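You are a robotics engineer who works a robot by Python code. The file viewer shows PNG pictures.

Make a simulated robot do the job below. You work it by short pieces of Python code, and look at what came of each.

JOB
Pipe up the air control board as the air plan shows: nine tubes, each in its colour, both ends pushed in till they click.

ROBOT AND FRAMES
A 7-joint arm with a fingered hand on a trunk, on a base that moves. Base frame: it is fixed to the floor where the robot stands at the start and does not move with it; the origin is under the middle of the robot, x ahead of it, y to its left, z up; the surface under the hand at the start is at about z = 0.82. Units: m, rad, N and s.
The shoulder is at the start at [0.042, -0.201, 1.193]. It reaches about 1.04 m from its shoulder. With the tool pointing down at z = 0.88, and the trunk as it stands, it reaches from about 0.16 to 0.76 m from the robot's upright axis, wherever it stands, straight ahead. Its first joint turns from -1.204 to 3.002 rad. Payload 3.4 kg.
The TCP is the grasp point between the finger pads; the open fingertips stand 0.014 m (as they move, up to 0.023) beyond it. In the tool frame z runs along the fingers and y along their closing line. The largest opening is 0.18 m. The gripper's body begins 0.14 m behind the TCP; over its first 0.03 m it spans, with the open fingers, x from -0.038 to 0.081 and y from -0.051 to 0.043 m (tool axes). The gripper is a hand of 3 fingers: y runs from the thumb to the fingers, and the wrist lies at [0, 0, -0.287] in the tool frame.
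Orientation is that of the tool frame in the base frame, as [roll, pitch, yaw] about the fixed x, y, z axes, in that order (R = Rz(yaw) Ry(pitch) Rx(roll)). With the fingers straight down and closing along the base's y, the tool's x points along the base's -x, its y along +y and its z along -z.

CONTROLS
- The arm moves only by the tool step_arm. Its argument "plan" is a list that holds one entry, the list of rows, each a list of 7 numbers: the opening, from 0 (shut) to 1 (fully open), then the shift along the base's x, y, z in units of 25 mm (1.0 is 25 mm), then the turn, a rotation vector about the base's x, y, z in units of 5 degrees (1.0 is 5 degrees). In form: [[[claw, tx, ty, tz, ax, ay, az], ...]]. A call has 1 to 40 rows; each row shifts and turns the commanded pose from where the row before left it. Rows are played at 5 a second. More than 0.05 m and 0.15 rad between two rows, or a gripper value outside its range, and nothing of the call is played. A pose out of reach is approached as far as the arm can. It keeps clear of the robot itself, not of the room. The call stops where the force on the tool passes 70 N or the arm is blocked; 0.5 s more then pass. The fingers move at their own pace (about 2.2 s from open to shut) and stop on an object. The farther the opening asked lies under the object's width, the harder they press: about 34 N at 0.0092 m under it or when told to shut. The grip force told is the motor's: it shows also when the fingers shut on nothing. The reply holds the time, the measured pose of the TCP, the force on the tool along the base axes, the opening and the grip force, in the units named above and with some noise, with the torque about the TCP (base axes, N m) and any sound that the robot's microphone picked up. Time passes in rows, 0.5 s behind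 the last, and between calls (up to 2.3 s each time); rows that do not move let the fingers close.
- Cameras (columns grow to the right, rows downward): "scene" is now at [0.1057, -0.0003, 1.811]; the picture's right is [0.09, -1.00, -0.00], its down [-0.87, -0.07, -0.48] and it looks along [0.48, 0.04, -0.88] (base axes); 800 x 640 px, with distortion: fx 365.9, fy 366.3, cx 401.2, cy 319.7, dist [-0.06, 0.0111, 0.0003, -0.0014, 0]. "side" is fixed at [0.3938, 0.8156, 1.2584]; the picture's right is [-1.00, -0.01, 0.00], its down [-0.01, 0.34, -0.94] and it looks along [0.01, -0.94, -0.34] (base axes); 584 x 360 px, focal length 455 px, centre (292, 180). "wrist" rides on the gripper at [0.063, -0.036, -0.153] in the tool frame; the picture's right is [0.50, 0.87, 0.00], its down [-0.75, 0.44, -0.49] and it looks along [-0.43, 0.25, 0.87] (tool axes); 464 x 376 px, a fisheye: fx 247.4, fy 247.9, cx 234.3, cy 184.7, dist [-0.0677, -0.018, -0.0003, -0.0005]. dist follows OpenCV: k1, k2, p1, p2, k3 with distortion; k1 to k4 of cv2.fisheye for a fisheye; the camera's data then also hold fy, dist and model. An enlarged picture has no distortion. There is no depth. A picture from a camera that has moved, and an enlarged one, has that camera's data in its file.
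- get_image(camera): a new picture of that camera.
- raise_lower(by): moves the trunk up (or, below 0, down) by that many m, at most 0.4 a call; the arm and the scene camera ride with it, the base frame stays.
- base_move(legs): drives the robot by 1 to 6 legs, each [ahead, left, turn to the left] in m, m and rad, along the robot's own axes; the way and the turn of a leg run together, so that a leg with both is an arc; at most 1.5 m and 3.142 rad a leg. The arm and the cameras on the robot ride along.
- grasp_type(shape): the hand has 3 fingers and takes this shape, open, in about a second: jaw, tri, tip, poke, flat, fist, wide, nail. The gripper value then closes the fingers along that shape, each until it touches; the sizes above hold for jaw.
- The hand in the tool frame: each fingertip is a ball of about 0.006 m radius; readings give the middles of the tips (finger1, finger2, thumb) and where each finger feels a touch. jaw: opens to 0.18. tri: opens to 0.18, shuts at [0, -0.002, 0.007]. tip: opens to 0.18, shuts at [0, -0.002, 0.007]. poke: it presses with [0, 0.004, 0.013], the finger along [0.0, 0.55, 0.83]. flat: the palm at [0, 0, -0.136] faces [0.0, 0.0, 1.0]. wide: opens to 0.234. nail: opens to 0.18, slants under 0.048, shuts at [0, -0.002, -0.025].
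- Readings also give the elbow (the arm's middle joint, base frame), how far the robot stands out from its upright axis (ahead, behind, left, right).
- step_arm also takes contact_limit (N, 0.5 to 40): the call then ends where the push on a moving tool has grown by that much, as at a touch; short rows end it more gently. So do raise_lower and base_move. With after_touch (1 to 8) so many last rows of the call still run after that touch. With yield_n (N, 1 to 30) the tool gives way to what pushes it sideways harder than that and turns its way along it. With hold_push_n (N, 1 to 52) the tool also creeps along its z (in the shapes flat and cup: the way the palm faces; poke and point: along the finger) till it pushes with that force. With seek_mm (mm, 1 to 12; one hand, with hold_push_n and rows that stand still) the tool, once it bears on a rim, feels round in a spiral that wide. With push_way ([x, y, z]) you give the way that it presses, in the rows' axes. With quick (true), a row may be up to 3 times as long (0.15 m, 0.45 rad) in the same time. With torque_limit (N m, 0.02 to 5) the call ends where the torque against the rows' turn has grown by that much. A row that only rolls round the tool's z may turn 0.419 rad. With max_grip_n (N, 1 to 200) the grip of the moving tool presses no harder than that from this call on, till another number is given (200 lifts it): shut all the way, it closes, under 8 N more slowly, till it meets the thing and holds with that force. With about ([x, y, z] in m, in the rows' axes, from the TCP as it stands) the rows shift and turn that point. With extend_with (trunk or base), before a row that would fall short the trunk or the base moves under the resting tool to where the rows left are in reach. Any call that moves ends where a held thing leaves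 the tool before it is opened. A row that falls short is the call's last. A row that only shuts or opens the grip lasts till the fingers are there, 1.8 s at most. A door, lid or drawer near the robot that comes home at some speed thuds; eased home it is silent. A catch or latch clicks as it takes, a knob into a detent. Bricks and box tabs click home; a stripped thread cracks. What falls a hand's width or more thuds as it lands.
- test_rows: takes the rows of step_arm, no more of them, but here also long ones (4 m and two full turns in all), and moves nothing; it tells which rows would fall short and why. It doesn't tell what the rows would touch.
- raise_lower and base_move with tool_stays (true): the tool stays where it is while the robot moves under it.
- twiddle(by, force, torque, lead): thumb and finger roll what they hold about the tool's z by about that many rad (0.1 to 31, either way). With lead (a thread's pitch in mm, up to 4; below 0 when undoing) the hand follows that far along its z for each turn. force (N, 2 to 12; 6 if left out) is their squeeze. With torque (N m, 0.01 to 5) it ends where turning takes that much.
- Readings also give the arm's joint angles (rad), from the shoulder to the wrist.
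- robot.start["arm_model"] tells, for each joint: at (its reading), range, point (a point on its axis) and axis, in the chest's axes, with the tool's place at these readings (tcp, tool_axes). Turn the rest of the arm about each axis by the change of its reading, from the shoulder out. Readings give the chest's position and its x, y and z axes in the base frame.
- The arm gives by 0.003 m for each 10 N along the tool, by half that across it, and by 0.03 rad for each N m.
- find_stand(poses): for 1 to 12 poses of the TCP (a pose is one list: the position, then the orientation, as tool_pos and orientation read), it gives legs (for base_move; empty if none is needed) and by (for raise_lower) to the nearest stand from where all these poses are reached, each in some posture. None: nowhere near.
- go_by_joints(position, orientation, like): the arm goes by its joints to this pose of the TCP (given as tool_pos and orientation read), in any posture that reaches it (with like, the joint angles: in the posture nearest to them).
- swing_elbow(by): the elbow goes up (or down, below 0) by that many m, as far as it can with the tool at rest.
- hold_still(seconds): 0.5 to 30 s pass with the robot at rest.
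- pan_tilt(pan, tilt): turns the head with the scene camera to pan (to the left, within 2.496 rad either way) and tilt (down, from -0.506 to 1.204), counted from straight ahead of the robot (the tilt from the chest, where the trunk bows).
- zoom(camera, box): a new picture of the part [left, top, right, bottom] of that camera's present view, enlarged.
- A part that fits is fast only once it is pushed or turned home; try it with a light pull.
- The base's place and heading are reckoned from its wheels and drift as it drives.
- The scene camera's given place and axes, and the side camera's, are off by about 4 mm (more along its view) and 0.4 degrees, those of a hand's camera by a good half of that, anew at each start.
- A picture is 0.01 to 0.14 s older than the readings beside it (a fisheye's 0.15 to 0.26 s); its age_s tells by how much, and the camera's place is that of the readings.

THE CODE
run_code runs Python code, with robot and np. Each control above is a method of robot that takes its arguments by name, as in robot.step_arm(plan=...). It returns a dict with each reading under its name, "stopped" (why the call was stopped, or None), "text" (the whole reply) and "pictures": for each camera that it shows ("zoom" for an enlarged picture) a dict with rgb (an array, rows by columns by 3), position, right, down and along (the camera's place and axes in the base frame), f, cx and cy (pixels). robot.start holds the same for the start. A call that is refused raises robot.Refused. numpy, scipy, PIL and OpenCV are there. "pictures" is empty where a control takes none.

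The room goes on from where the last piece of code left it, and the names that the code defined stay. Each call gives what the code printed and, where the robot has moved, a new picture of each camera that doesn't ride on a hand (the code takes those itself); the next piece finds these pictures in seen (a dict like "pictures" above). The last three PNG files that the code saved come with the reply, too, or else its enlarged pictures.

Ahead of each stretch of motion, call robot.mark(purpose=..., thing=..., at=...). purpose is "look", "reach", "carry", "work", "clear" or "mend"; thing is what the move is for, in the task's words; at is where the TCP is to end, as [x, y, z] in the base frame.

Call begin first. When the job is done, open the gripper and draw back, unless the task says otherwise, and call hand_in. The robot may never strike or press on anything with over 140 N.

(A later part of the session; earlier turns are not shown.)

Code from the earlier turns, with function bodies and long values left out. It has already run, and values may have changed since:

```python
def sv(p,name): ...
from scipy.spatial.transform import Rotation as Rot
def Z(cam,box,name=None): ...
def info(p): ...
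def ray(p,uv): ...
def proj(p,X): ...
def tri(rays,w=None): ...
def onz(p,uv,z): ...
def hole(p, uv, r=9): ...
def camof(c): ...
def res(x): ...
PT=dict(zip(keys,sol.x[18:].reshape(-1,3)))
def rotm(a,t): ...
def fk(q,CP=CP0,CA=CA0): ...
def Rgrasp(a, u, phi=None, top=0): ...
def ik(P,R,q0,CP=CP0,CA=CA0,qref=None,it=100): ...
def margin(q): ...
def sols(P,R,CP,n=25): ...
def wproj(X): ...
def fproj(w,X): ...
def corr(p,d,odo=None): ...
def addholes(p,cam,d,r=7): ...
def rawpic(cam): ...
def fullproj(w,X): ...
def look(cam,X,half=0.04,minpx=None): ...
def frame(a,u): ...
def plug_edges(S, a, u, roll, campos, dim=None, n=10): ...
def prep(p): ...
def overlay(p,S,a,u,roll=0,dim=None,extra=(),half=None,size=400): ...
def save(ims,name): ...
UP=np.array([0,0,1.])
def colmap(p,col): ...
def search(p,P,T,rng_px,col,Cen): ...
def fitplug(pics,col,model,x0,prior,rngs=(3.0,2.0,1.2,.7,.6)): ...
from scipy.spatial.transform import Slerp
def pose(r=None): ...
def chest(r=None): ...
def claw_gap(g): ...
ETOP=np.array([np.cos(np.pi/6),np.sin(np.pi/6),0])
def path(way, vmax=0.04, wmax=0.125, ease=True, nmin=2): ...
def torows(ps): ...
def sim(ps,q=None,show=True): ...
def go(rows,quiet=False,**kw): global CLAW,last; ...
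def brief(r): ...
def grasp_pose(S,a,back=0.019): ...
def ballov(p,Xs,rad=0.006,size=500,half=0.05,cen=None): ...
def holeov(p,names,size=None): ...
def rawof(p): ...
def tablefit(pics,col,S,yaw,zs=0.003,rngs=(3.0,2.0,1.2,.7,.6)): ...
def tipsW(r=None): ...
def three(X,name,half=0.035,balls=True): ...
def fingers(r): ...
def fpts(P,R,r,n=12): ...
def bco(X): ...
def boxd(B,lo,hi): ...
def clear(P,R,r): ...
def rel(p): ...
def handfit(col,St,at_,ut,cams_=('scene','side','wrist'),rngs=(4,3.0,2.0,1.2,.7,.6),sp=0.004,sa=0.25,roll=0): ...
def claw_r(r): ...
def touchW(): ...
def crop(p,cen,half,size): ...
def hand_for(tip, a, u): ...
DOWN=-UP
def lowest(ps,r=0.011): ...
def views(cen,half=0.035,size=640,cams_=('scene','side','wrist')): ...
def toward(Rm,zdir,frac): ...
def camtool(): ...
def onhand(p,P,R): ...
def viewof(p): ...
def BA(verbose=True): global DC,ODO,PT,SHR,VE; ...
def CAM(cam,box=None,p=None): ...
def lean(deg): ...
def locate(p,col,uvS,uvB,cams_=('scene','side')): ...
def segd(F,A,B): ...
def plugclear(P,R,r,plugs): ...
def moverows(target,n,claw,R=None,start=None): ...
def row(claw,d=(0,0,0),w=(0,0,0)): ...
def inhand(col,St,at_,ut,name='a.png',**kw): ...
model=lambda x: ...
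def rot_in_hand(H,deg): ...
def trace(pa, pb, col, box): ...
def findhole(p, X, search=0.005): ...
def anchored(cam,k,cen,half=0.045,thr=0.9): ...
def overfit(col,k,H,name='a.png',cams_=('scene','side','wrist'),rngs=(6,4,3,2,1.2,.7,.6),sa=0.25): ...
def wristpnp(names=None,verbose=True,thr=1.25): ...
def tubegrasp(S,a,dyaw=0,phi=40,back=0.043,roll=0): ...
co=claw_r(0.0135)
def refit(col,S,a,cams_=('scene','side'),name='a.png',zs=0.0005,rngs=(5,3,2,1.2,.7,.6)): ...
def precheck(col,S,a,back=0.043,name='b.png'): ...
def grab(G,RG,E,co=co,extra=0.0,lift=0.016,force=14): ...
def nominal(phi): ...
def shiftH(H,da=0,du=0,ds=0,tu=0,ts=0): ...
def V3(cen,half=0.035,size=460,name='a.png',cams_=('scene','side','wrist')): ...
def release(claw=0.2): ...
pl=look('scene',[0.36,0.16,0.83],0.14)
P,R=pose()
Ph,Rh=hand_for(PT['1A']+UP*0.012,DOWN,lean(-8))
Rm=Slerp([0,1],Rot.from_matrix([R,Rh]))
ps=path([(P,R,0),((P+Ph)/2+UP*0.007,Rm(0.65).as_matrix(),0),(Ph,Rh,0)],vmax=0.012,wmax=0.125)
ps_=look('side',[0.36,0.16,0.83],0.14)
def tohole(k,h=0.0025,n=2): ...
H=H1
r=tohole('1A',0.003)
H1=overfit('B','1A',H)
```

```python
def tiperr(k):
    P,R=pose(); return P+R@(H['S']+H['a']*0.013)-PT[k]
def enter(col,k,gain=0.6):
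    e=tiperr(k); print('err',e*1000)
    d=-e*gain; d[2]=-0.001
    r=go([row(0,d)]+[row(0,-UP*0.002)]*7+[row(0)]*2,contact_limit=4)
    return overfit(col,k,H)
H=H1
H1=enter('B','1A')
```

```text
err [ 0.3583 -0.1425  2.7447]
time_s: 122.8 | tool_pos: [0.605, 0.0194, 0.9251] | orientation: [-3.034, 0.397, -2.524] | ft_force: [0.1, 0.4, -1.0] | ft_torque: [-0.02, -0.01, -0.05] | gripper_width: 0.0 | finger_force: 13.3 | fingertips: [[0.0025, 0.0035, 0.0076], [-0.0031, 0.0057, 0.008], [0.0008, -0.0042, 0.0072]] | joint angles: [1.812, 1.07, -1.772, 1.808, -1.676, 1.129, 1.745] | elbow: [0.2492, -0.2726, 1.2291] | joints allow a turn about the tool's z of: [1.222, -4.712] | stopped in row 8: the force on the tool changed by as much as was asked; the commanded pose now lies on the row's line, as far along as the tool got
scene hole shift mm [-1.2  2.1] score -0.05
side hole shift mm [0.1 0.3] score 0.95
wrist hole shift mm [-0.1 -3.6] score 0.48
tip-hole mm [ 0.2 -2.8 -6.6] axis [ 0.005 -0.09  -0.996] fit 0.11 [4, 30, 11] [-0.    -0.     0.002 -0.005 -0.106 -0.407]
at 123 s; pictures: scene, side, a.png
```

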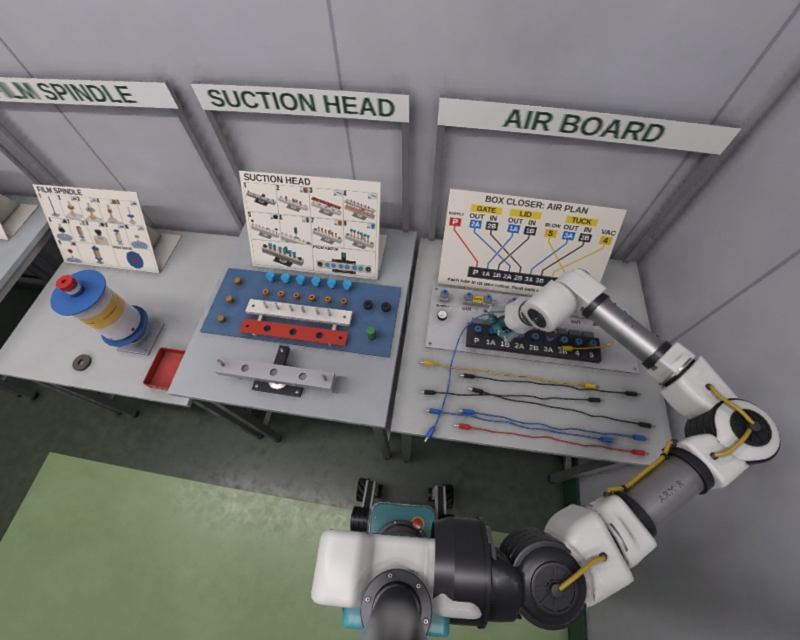

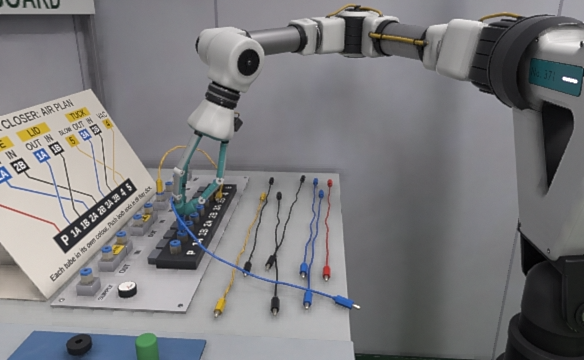

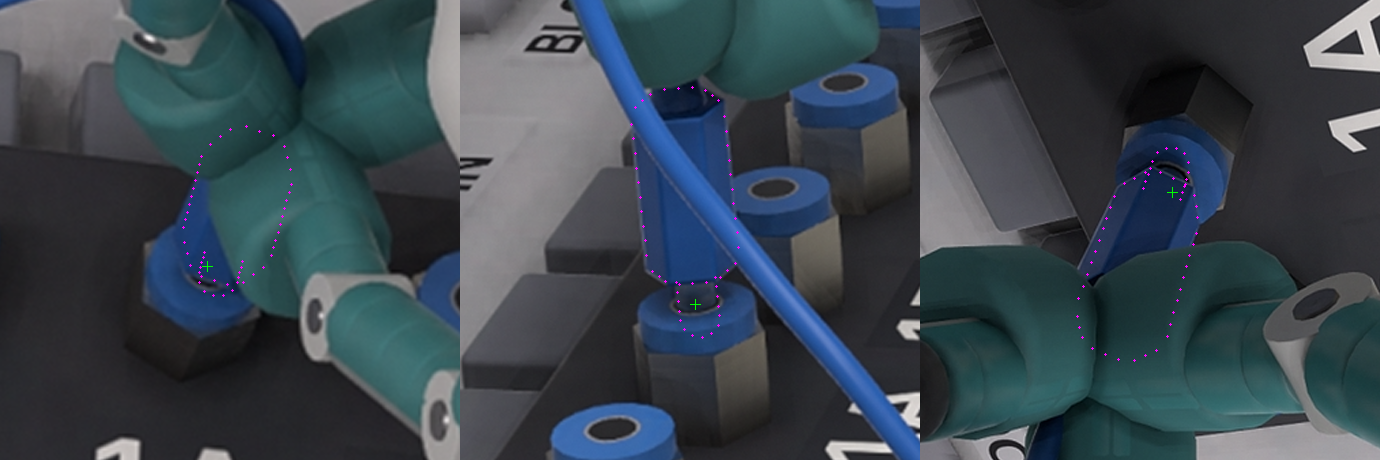

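```python
def press(k,lim=13,n=13):
    P,R=pose(); hz=R[:,2].copy(); hz[2]=0
    r=go([row(0,-UP*0.002-hz*0.00015)]*n,contact_limit=lim,max_grip_n=20)
    return 'snap' in r['text'], r
def tug(n=4):
    r=go([row(0,UP*0.004)]*n+[row(0)]*3,quiet=True)
    print('tug',r['tool_pos'],r.get('mean force'),r['ft_force'],'pop' in r['text']); return r
ok,r=press('1A'); print(ok)
V3(PT['1A']+UP*0.018)
```

```text
time_s: 125.2 | tool_pos: [0.6052, 0.0186, 0.9175] | orientation: [-3.032, 0.403, -2.523] | ft_force: [-0.5, 0.0, -0.7] | ft_torque: [0.0, -0.05, 0.0] | gripper_width: 0.0 | finger_force: 20.3 | fingertips: [[0.003, 0.0031, 0.0075], [-0.0006, 0.0052, 0.0064], [-0.0008, -0.0029, 0.0066]] | joint angles: [1.792, 1.077, -1.768, 1.815, -1.695, 1.11, 1.751] | elbow: [0.2507, -0.2744, 1.2208] | joints allow a turn about the tool's z of: [1.222, -4.712] | heard: snap | stopped in row 10: the force on the tool changed by as much as was asked; the commanded pose now lies on the row's line, as far along as the tool got
True
at 125 s; pictures: scene, side, a.png
```

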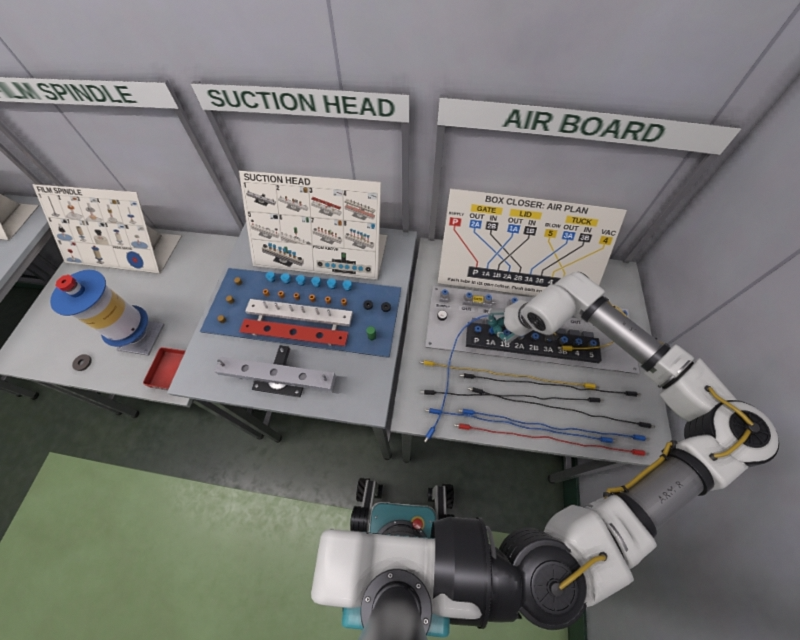

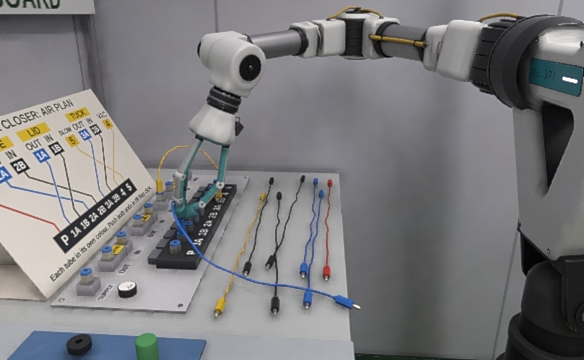

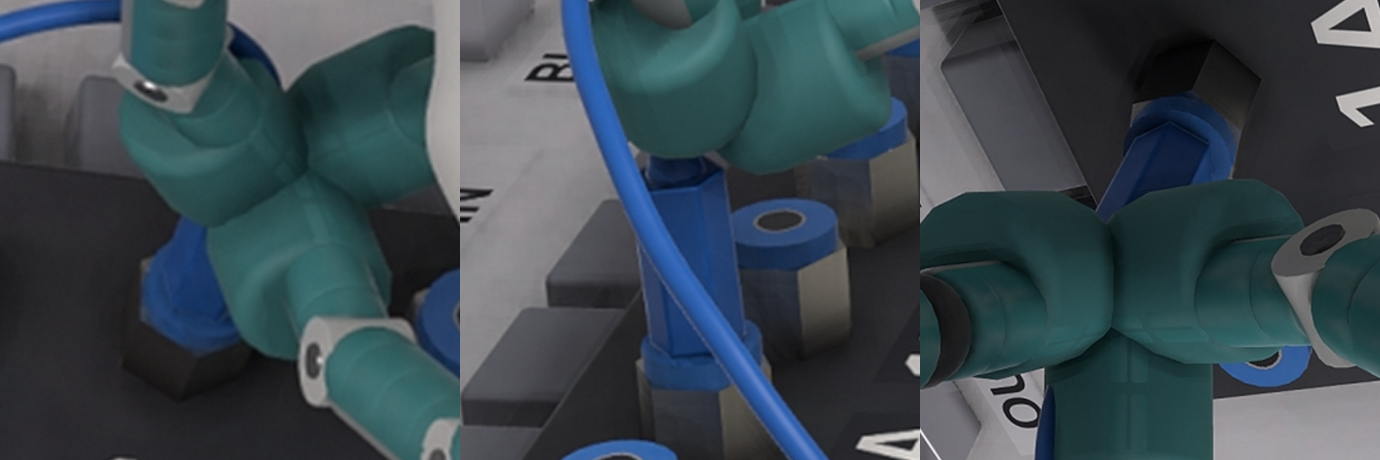

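```python
def tug(d=0.007):
    r=go([row(0,UP*d/2)]*2+[row(0)]*3,quiet=True)
    m=[l for l in r['text'].split('\n') if 'mean' in l]
    print('tug',r['tool_pos'],m,'pop' in r['text']); return r
def release(claw=0.17,dist=0.04,up=0.025,side=0.0):
    P,R=pose(); ub=R@ETOP; ub[2]=0; ub/=np.linalg.norm(ub); sd=np.cross(UP,ub)  # sd: toward the thumb side
    d=ub*dist+UP*up+sd*side
    robot.mark(purpose='clear',thing='plugged tube',at=list(map(float,P+d)))
    r=go([row(claw,-UP*0.002),row(claw,ub*0.003)]+[row(claw,d/4)]*4,quiet=True,contact_limit=None or 8)
    print('released',r['tool_pos'],r['ft_force'],r['stopped'],'pop' in r['text']); return r
r=tug()
r=release(side=0.008)
pl=look('scene',[0.47,0.10,0.87],0.22); sv(pl,'a.png')
ps_=look('side',[0.47,0.1,0.9],0.22); sv(ps_,'b.png')
```

```text
tug [0.6054, 0.0186, 0.9252] ['mean force: [-0.58, -0.07, 0.0]'] False
released [0.5633, 0.0101, 0.9475] [-0.3, 0.3, 0.3] None False
at 129 s; pictures: scene, side, a.png, b.png
```

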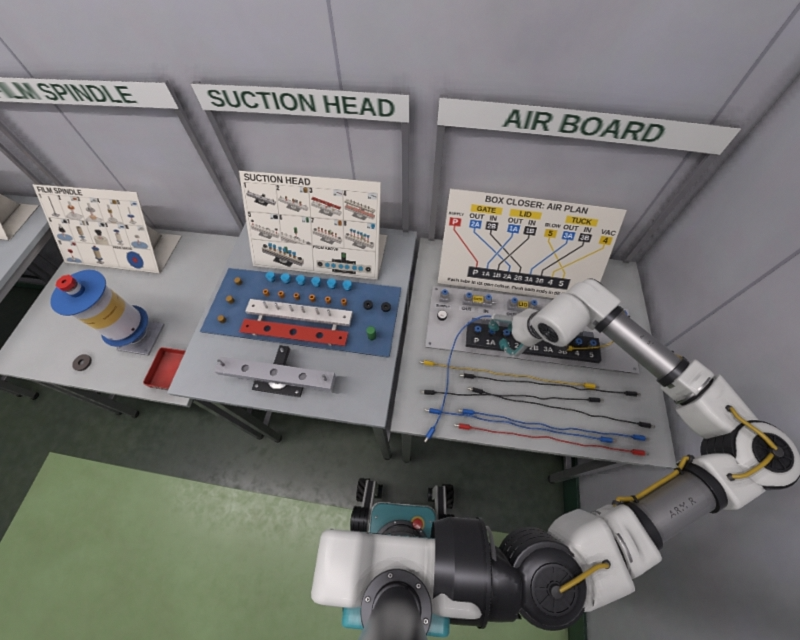

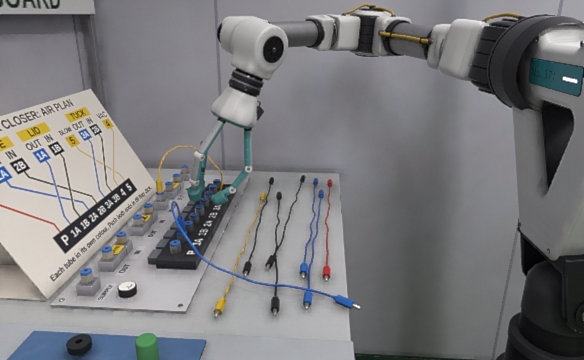

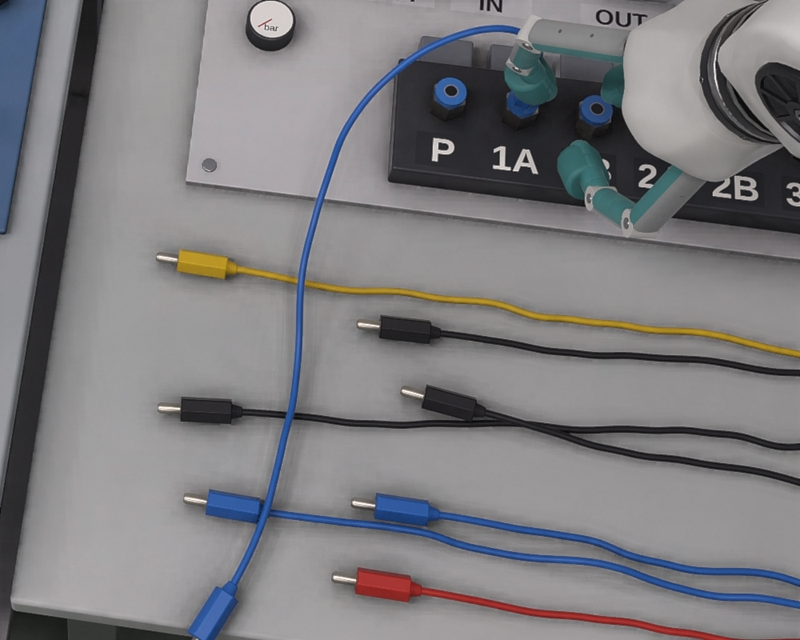

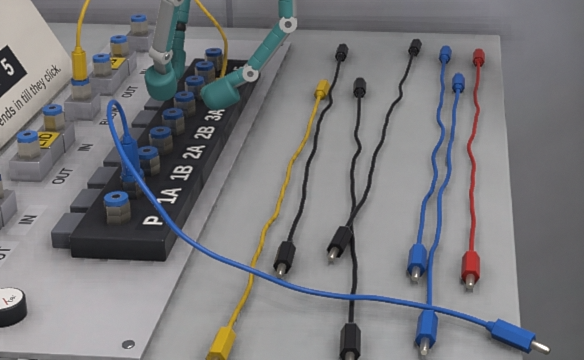

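```python
V3(PT['1A']+UP*0.018,name='b.png')
S_,a_=refit('B',np.array([0.295,0.195,0.8273]),np.array([-0.8,0.6,0]),rngs=(10,6,4,3,2,1.2,0.7,0.6))
print(S_,a_)
```

```text
plug [ 0.3002  0.1976  0.8268  2.6059 -0.1863 -0.1547] 0.09 [35, 20]
[0.3002 0.1976 0.8268] [-0.8599  0.5105  0.    ]
at 129 s; pictures: b.png, a.png
```

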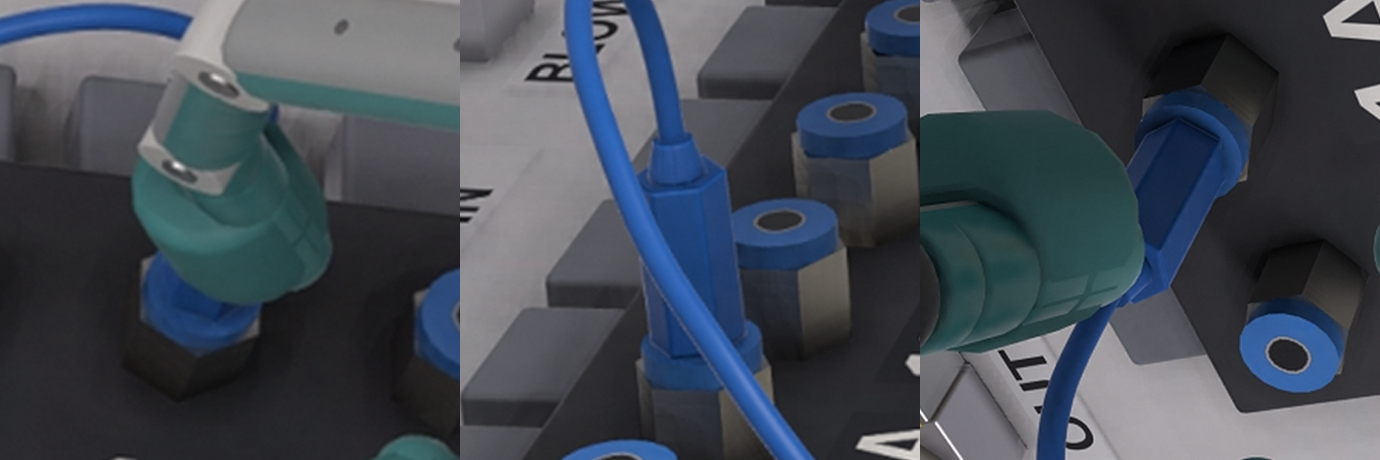

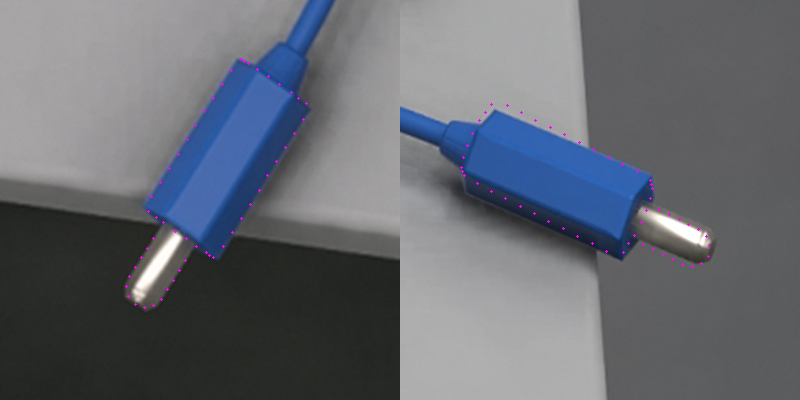

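```python
pl=look('scene',[0.35,0.16,0.83],0.09); pls=look('side',[0.35,0.16,0.83],0.09)
save([pl['rgb'],pls['rgb']],'b.png')
B3L=refit('B',np.array([0.373,0.196,0.8273]),np.array([0.05,1,0]),name='c.png',rngs=(8,5,3,2,1.2,0.7,0.6))
RL=refit('R',np.array([0.337,0.116,0.8273]),np.array([0.05,1,0]),name='a.png',rngs=(8,5,3,2,1.2,0.7,0.6))
for phi in (41,48,55):
  for dy in (-20,-10,0,10,20):
    out=[]
    for ro in (-12,0,12):
        G,RG=tubegrasp(S_,a_,dy,phi,roll=ro); G=G+UP*0.002
        out.append((min(min(c) for c in clear(G,RG,0.012)),min(plugclear(G,RG,0.012,[B3L,RL]))))
    print(phi,dy,np.round(out,4).tolist())
```

```text
plug [ 0.3723  0.1957  0.8272  1.4697 -0.0008 -0.1811] 0.09 [33, 32]
plug [ 0.3366  0.1152  0.8273  1.4861 -0.0021 -0.0269] 0.13 [36, 34]
41 -20 [[0.0132, 0.0045], [0.0128, -0.0008], [0.0064, -0.005]]
41 -10 [[0.0132, 0.0048], [0.0128, -0.0004], [0.0064, -0.0059]]
41 0 [[0.0132, 0.0055], [0.0128, -0.0003], [0.0064, -0.0051]]
41 10 [[0.0132, 0.0064], [0.0128, 0.0005], [0.0064, -0.0043]]
41 20 [[0.0132, 0.0089], [0.0128, 0.004], [0.0064, -0.0034]]
48 -20 [[0.0161, 0.0067], [0.0158, 0.0015], [0.0093, -0.0037]]
48 -10 [[0.0161, 0.0071], [0.0158, 0.0019], [0.0093, -0.0037]]
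48 0 [[0.0161, 0.0078], [0.0158, 0.0024], [0.0093, -0.0033]]
48 10 [[0.0161, 0.009], [0.0158, 0.0035], [0.0093, -0.0021]]
48 20 [[0.0161, 0.0111], [0.0158, 0.007], [0.0093, 0.0001]]
55 -20 [[0.0189, 0.0086], [0.0186, 0.0037], [0.012, -0.0017]]
55 -10 [[0.0189, 0.0092], [0.0186, 0.0041], [0.012, -0.0013]]
55 0 [[0.0189, 0.0101], [0.0186, 0.005], [0.012, -0.0009]]
55 10 [[0.0189, 0.0115], [0.0186, 0.0062], [0.012, 0.0007]]
55 20 [[0.0189, 0.0135], [0.0186, 0.0094], [0.012, 0.0037]]
at 129 s; pictures: b.png, c.png, a.png
```

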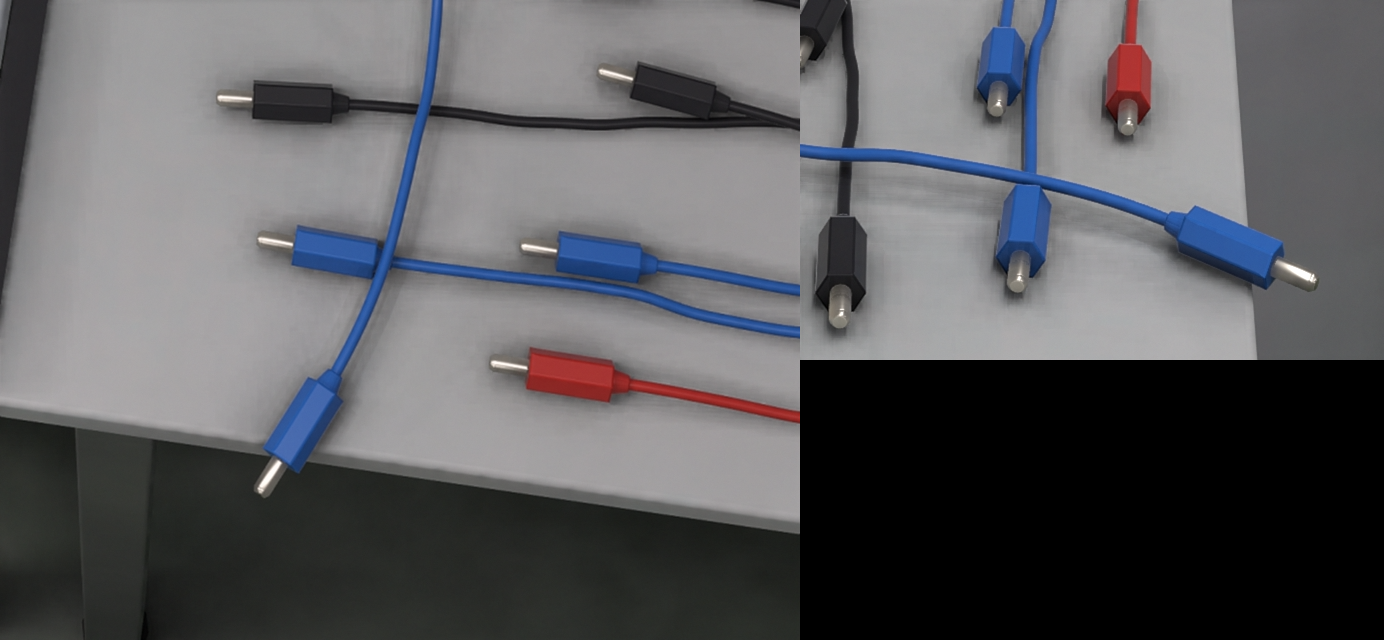

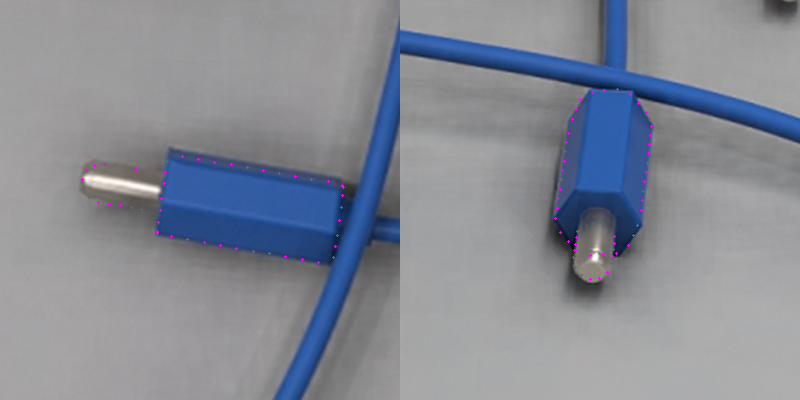

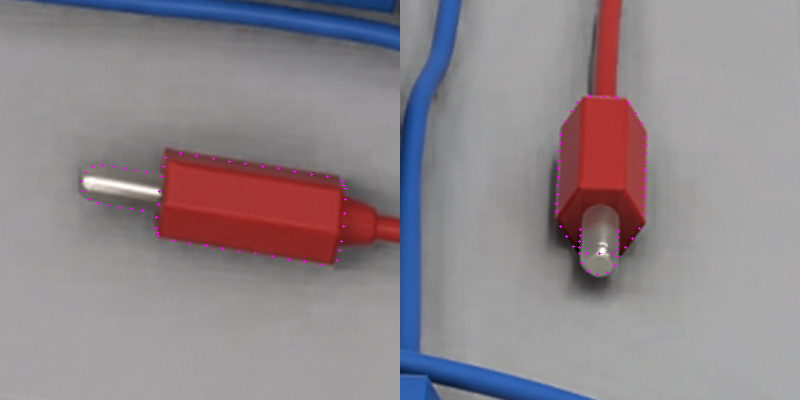

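```python
def tube3d(pa,uva,pb,uvbs):
    # point on ray a nearest to the polyline of rays b
    best=None
    for z in np.arange(0.822,1.1,0.0005):
        X=onz(pa,uva,z); q=proj(pb,X); q=np.ravel(q)[:2]
        U=np.array(uvbs,float)
        for i in range(len(U)-1):
            d=U[i+1]-U[i]; t=np.clip((q-U[i])@d/(d@d),0,1); e=np.linalg.norm(q-U[i]-t*d)
            if best is None or e<best[0]: best=(e,X)
    return best
poly=[(375,222),(340,207),(300,195),(250,184),(200,176),(100,157),(0,152)]
for uv in [(335,374),(348,348),(365,315),(385,260),(410,170)]:
    print(uv,tube3d(pl,uv,pls,poly))
G,RG=tubegrasp(S_,a_,8,48,roll=-12); print(G)
P,R=pose()
PRE=G+UP*0.018-a_*0.004
Rm=Slerp([0,1],Rot.from_matrix([R,RG]))
way=[(P,R,0.17),(np.array([0.50,0.04,0.975]),Rm(0.3).as_matrix(),0.14),(PRE+UP*0.05-a_*0.03,Rm(0.95).as_matrix(),co),(PRE,RG,claw_r(0.012))]
ps=path(way,vmax=0.04,wmax=0.14)
sim(ps[::2]+[ps[-1]]); print(robot.test_rows(plan=[torows(ps)])['text'])
```

```text
(335, 374) (np.float64(0.12617415020680084), array([0.3291, 0.1805, 0.8305]))
(348, 348) (np.float64(0.23992873133038747), array([0.3377, 0.1765, 0.832 ]))
(365, 315) (np.float64(0.30318085226975283), array([0.3491, 0.1711, 0.8325]))
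(385, 260) (np.float64(0.4060856992830286), array([0.3683, 0.1648, 0.8325]))
(410, 170) (np.float64(0.15101815818925782), array([0.4   , 0.1571, 0.834 ]))
[0.3382 0.1735 0.8368]
True [ 1.86  1.14 -1.72  1.89 -1.51  1.31  1.77] elbow [ 0.23 -0.29  1.23] wrist [ 0.47 -0.02  1.24]
True [ 1.86  1.08 -1.72  1.83 -1.32  1.44  1.85] elbow [ 0.25 -0.28  1.24] wrist [ 0.48 -0.01  1.26]
True [ 1.8   1.01 -1.74  1.81 -1.16  1.47  1.95] elbow [ 0.27 -0.26  1.23] wrist [0.5  0.01 1.23]
True [ 1.69  0.95 -1.78  1.79 -1.03  1.44  2.04] elbow [ 0.29 -0.25  1.2 ] wrist [0.51 0.04 1.18]
True [ 1.57  0.9  -1.82  1.77 -0.94  1.39  2.06] elbow [ 0.3  -0.23  1.17] wrist [0.51 0.05 1.11]
True [ 1.5   0.89 -1.85  1.77 -0.96  1.33  2.04] elbow [ 0.3  -0.23  1.15] wrist [0.5  0.06 1.06]
True [ 1.5   0.89 -1.85  1.77 -0.96  1.33  2.04] elbow [ 0.3  -0.23  1.15] wrist [0.5  0.06 1.06]
every row is in reach
fingertips at the last pose, as now bent (base frame): [[0.32, 0.177, 0.864], [0.352, 0.189, 0.846], [0.337, 0.156, 0.839]]
at 129 s; pictures: scene, side
```

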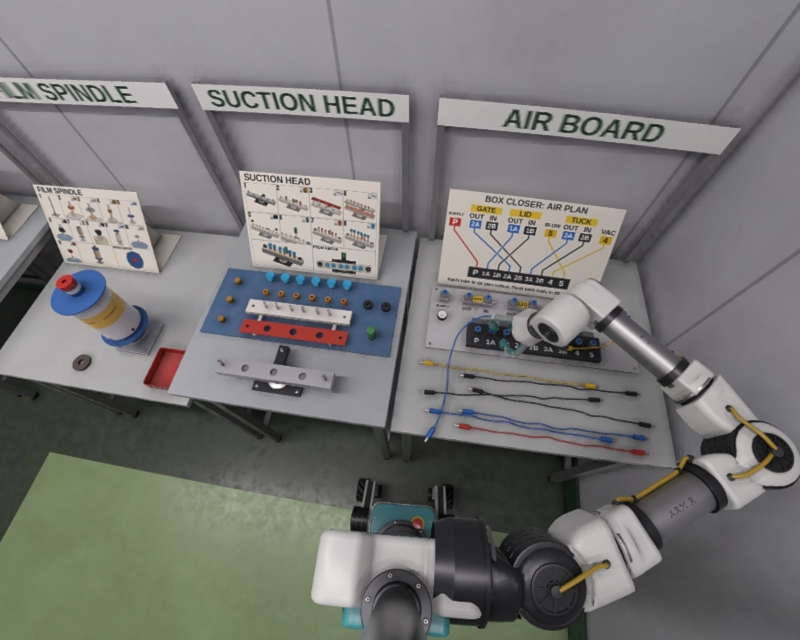

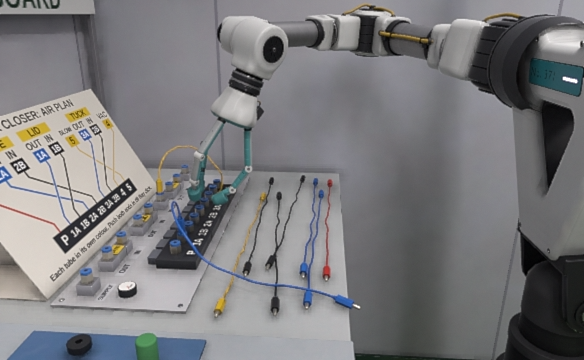

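```python
G=G+UP*0.004+np.array([0.0005,0.0008,0])
PRE=G+UP*0.016-a_*0.003
way=[(P,R,0.17),(np.array([0.50,0.04,0.975]),Rm(0.3).as_matrix(),0.14),(PRE+UP*0.05-a_*0.03,Rm(0.95).as_matrix(),co),(PRE,RG,co)]
ps=path(way,vmax=0.04,wmax=0.14)
robot.mark(purpose='reach',thing='blue tube, left plug',at=list(map(float,G)))
r=go(torows(ps)+[row(co)]*2); print(PRE)
precheck('B',S_,a_)
```

```text
time_s: 132.2 | tool_pos: [0.3409, 0.1721, 0.8576] | orientation: [2.541, -0.482, -2.785] | ft_force: [0.8, 0.7, -0.6] | mean force: [0.02, -0.04, -0.23] | ft_torque: [-0.01, 0.02, 0.03] | gripper_width: 0.0159 | finger_force: 0.0 | fingertips: [[0.0122, 0.0069, 0.0066], [-0.0126, 0.0072, 0.0072], [-0.0003, -0.0156, 0.0063]] | joint angles: [1.513, 0.883, -1.854, 1.789, -0.963, 1.319, 2.07] | elbow: [0.3059, -0.2282, 1.1529] | joints allow a turn about the tool's z of: [1.222, -5.236]
[0.3412 0.1728 0.8568]
plug [ 0.2997  0.1959  0.8271  2.6438 -0.0266  0.0557] 0.03 [14]
at 132 s; pictures: scene, side, c.png, b.png
```

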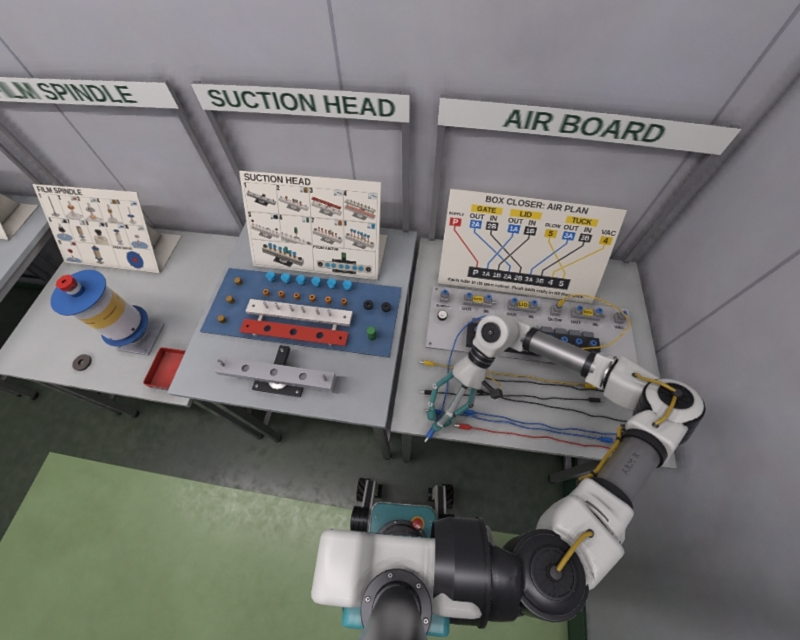

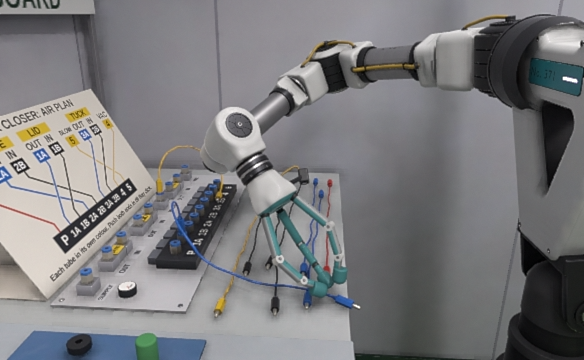

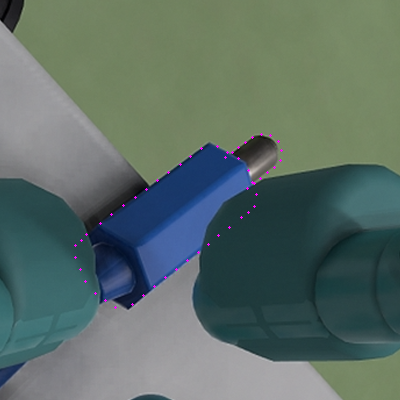

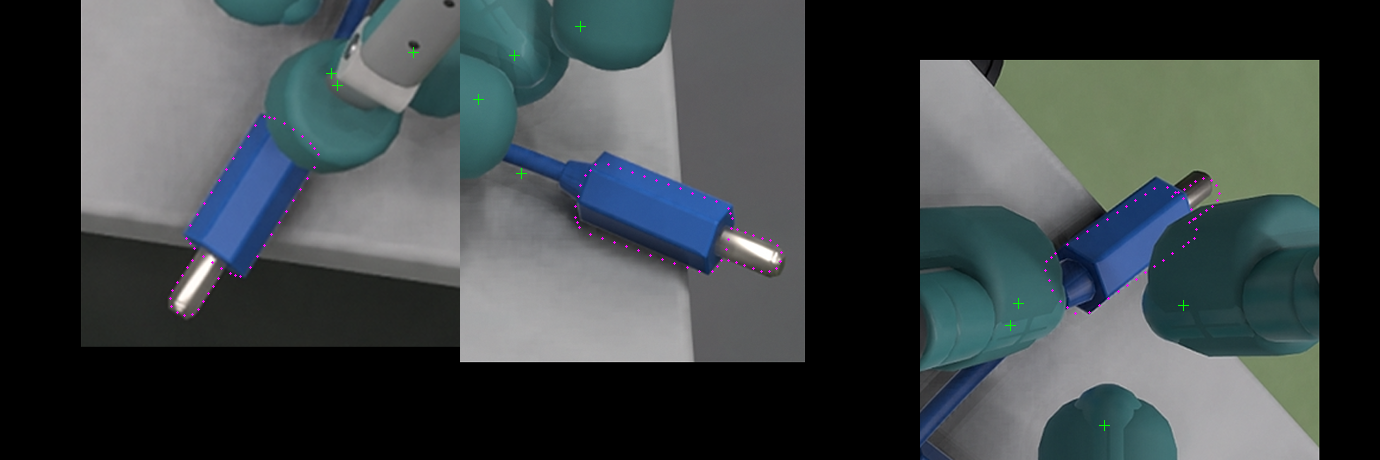

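```python
E=np.array([0.0005,0.0012,0])
r=go(moverows(G-E,3,co,RG)+[row(co)],contact_limit=3)
print(G,tipsW(),touchW())
r=go([row(0,-UP*0.001),row(0,-UP*0.001),row(0),row(0)],max_grip_n=14)
print(tipsW(),touchW())
robot.mark(purpose='carry',thing='blue tube, left plug to LID OUT',at=list(map(float,PT['LO']+UP*0.07)))
r=go([row(0,UP*0.008-a_*0.002)]*4+[row(0)]*2)
P,R=pose()
h=shiftH(nominal(35),0,0,0,0,0)
out=inhand('B',h['S'],h['a'],h['u'])
```

```text
time_s: 133.9 | tool_pos: [0.3379, 0.1714, 0.8386] | orientation: [2.527, -0.478, -2.778] | ft_force: [-0.2, -1.5, 2.7] | ft_torque: [-0.03, 0.0, 0.0] | gripper_width: 0.0157 | finger_force: 0.1 | fingertips: [[0.0122, 0.0069, 0.0066], [-0.0126, 0.0072, 0.0072], [0.0002, -0.0136, 0.0075]] | touch: [-, -, [-0.004, -0.0156, 0.0134]] | joint angles: [1.48, 0.883, -1.861, 1.775, -0.974, 1.3, 2.039] | elbow: [0.3036, -0.2274, 1.1458] | joints allow a turn about the tool's z of: [1.047, -5.236]
[0.3387 0.1743 0.8408] [[0.3238 0.1761 0.843 ]
 [0.344  0.1845 0.8313]
 [0.3341 0.1627 0.8263]] [None, None, [0.3344, 0.1647, 0.8191]]
time_s: 135.3 | tool_pos: [0.337, 0.172, 0.8361] | orientation: [2.527, -0.478, -2.778] | ft_force: [-0.3, -0.6, 0.2] | mean force: [0.06, -0.18, 0.94] | ft_torque: [-0.02, 0.01, 0.02] | gripper_width: 0.0 | finger_force: 6.1 | fingertips: [[0.0048, 0.0034, 0.007], [-0.006, 0.005, 0.0076], [0.0006, -0.005, 0.0076]] | joint angles: [1.475, 0.881, -1.862, 1.772, -0.977, 1.295, 2.035] | elbow: [0.3047, -0.2288, 1.1439] | joints allow a turn about the tool's z of: [1.047, -5.061]
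[[0.329  0.1762 0.835 ]
 [0.3375 0.1813 0.8304]
 [0.3325 0.1706 0.8283]] []
time_s: 137.2 | tool_pos: [0.343, 0.169, 0.8686] | orientation: [2.527, -0.478, -2.778] | ft_force: [-0.4, 0.9, 0.2] | mean force: [-0.06, 0.23, 0.07] | ft_torque: [0.0, 0.0, -0.02] | gripper_width: 0.0 | finger_force: 11.7 | fingertips: [[0.0038, 0.0035, 0.0068], [-0.0038, 0.0042, 0.008], [0.0006, -0.005, 0.0076]] | joint angles: [1.518, 0.894, -1.836, 1.785, -0.949, 1.344, 2.061] | elbow: [0.3046, -0.2285, 1.1564] | joints allow a turn about the tool's z of: [1.047, -5.236]
plug [0.305  0.1928 0.8488] [-0.838  0.42  -0.349] roll 0.45 0.07 [28, 32, 2]
tips (along,up,side) [[-0.0404, 0.0053, -0.0022], [-0.0423, -0.0008, 0.0022], [-0.0429, -0.0013, -0.008]] phi 27.2
at 137 s; pictures: scene, side, a.png
```

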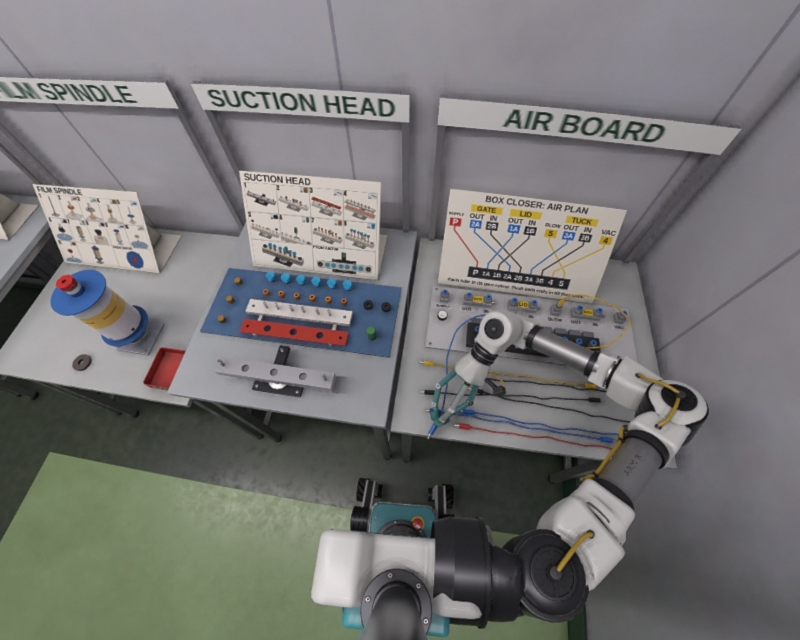

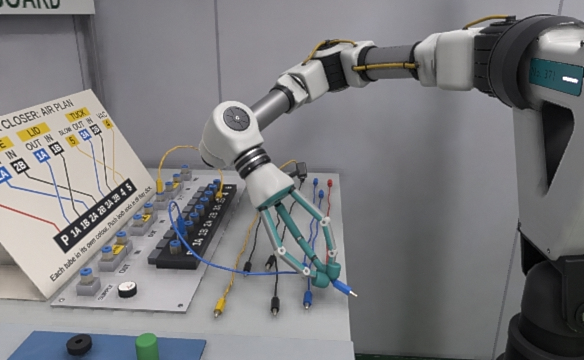

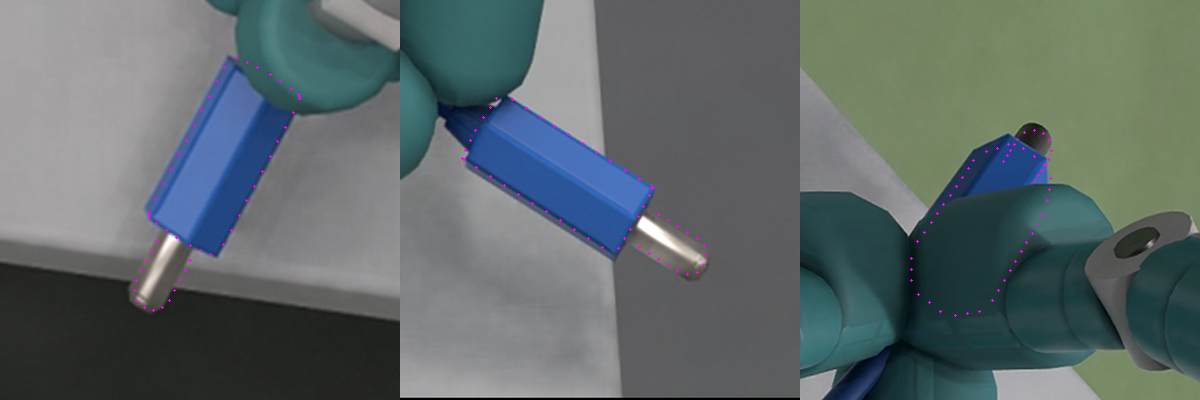

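```python
H=out; P,R=pose()
Ph,Rh=hand_for(PT['LO']+UP*0.018,DOWN,lean(-22))
Rm=Slerp([0,1],Rot.from_matrix([R,Rh]))
way=[(P,R,0),(np.array([0.39,0.125,0.955]),Rm(0.2).as_matrix(),0),(np.array([0.53,0.0,1.04]),Rm(0.65).as_matrix(),0),(np.array([0.66,-0.055,1.02]),Rh,0),(Ph+UP*0.025-np.array([0.008,0,0]),Rh,0),(Ph,Rh,0)]
ps=path(way,vmax=0.035,wmax=0.125)
sim(ps[::3]+[ps[-1]]); lowest(ps[::3],0.0045); print(len(ps),Ph)
r=go(torows(ps)+[row(0)]*2)
H1=overfit('B','LO',H,rngs=(12,8,5,3,2,1.2,0.7,0.6))
```

```text
True [ 1.68  0.95 -1.78  1.82 -0.99  1.45  2.04] elbow [ 0.29 -0.25  1.2 ] wrist [0.5  0.04 1.17]
True [ 1.83  1.01 -1.71  1.78 -1.09  1.57  1.9 ] elbow [ 0.27 -0.26  1.23] wrist [0.5  0.01 1.26]
True [ 1.92  1.07 -1.66  1.69 -1.24  1.61  1.64] elbow [ 0.25 -0.27  1.25] wrist [ 0.51 -0.04  1.32]
True [ 1.91  1.11 -1.64  1.61 -1.42  1.45  1.36] elbow [ 0.23 -0.28  1.25] wrist [ 0.52 -0.08  1.31]
True [ 1.82  1.08 -1.64  1.5  -1.54  1.19  1.16] elbow [ 0.25 -0.27  1.23] wrist [ 0.56 -0.1   1.26]
True [ 1.72  1.   -1.66  1.37 -1.54  1.08  1.11] elbow [ 0.27 -0.26  1.21] wrist [ 0.59 -0.1   1.2 ]
True [ 1.72  1.   -1.66  1.37 -1.54  1.08  1.11] elbow [ 0.27 -0.26  1.21] wrist [ 0.59 -0.1   1.2 ]
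[0.294 0.198 0.844] fingers: table 0.04 manifold 0.176 fit 0.208
[0.329 0.164 0.902] fingers: table 0.106 manifold 0.191 fit 0.218
[0.393 0.103 0.95 ] fingers: table 0.166 manifold 0.197 fit 0.216
[0.477 0.031 0.982] fingers: table 0.207 manifold 0.191 fit 0.192
[ 0.579 -0.026  0.975] fingers: table 0.206 manifold 0.181 fit 0.162
[ 0.683 -0.05   0.947] fingers: table 0.179 manifold 0.162 fit 0.139
[ 0.72  -0.049  0.886] fingers: table 0.118 manifold 0.114 fit 0.072
19 [ 0.7174 -0.0537  0.9476]
time_s: 142.5 | tool_pos: [0.7183, -0.0535, 0.9508] | orientation: [-2.898, 0.407, -2.255] | ft_force: [0.4, 0.9, 1.1] | mean force: [0.21, 0.31, -0.07] | ft_torque: [-0.04, -0.02, 0.01] | gripper_width: 0.0 | finger_force: 13.8 | fingertips: [[0.0036, 0.0025, 0.0058], [-0.0049, 0.0037, 0.0086], [0.0006, -0.0044, 0.0065]] | joint angles: [1.724, 0.997, -1.663, 1.391, -1.56, 1.089, 1.134] | elbow: [0.2751, -0.2554, 1.2117] | joints allow a turn about the tool's z of: [1.745, -4.014]
scene hole shift mm [ 0.1 -0. ] score 1.83
side hole shift mm [0.1 0.1] score 1.2
wrist hole shift mm [ 0.1 -0.5] score 1.8
tip-hole mm [-0.4 -1.2 20.4] axis [-0.061 -0.015 -0.998] fit 0.11 [18, 27, 9] [ 0.001 -0.001 -0.001  0.059  0.011 -0.198]
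at 143 s; pictures: scene, side, a.png
```

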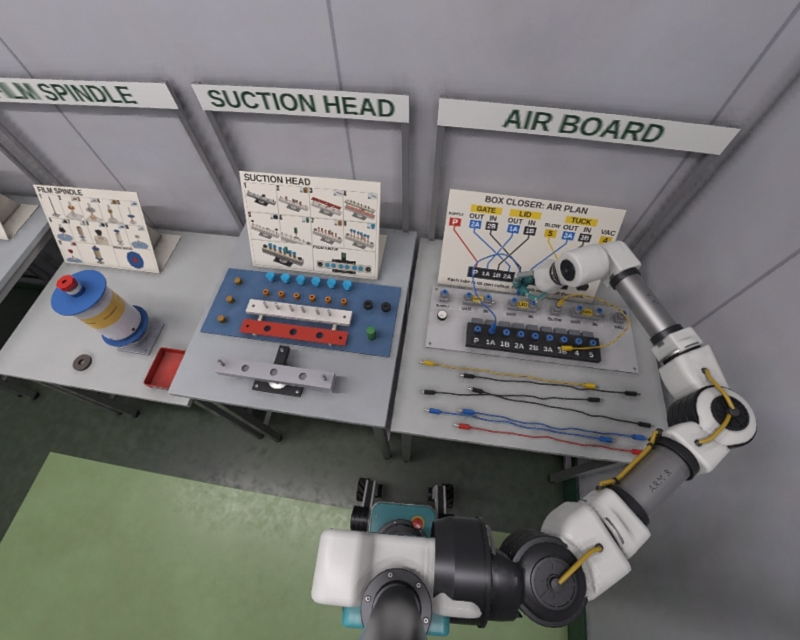

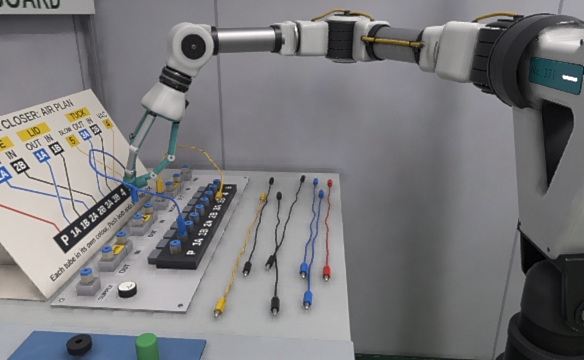

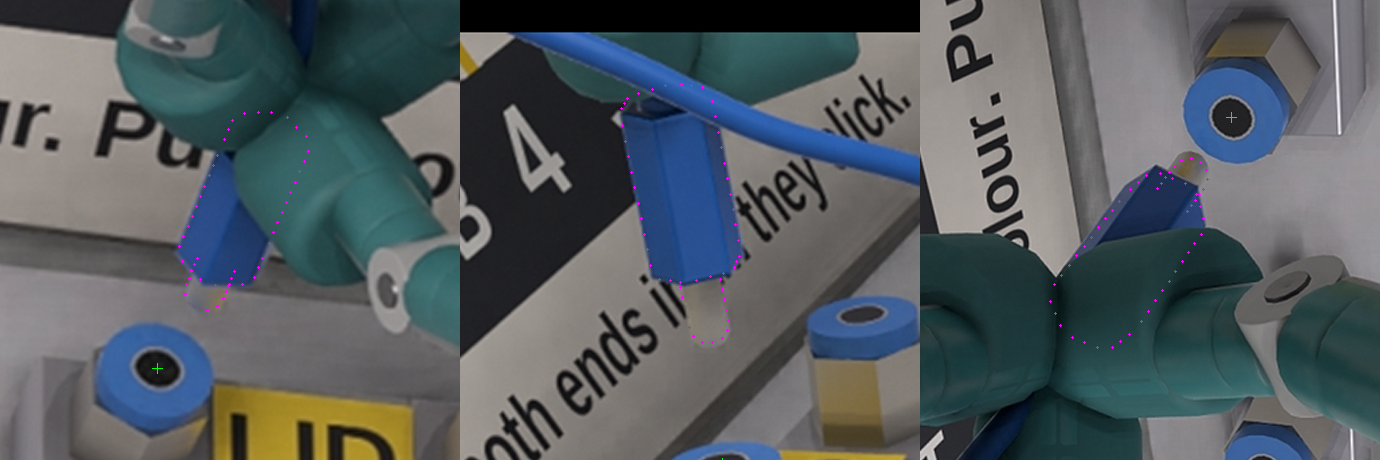

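```python
p1=look('scene',[0.69,0.03,0.92],0.17); sv(p1,'b.png')
p2=look('side',[0.69,0.03,0.93],0.15); sv(p2,'c.png')
```

```text
at 143 s; pictures: b.png, c.png
```

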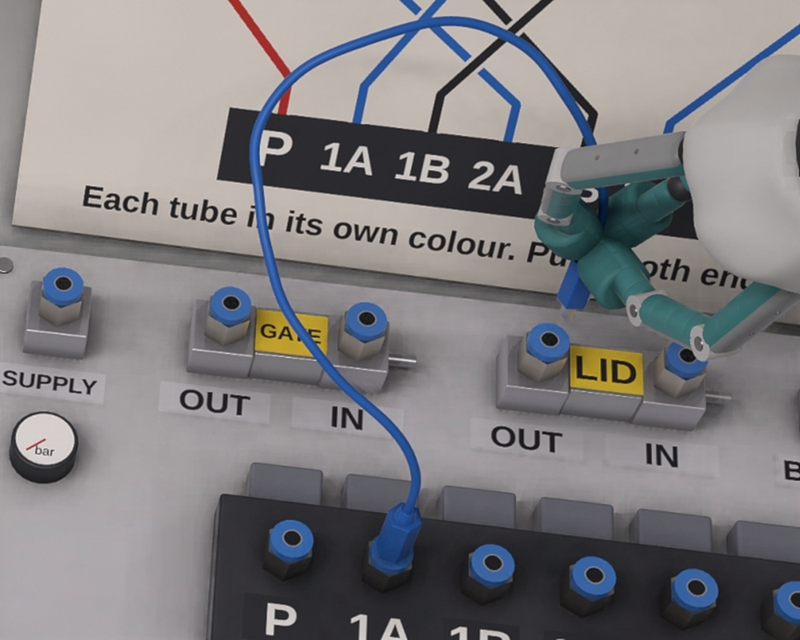

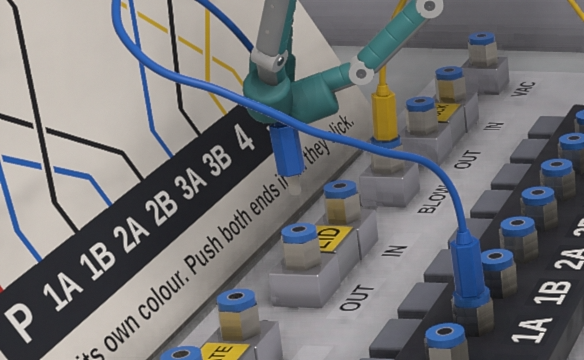

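```python
H=H1
robot.mark(purpose='work',thing='blue plug into LID OUT',at=list(map(float,PT['LO']+UP*0.045)))
r=tohole('LO',0.003,3); print(r['tool_pos'],r['stopped'])
H1=overfit('B','LO',H)
```

```text
[0.7156, -0.0517, 0.9314] None
scene hole shift mm [-0.   0.4] score 1.18
side hole shift mm [0.1 0.1] score 1.38
wrist hole shift mm [ 0.7 -0.4] score 0.99
tip-hole mm [-0.2  0.7  3. ] axis [-0.014  0.039 -0.999] fit 0.19 [16, 27, 11] [-0.002  0.001 -0.003  0.001  0.04  -0.096]
at 144 s; pictures: scene, side, a.png
```

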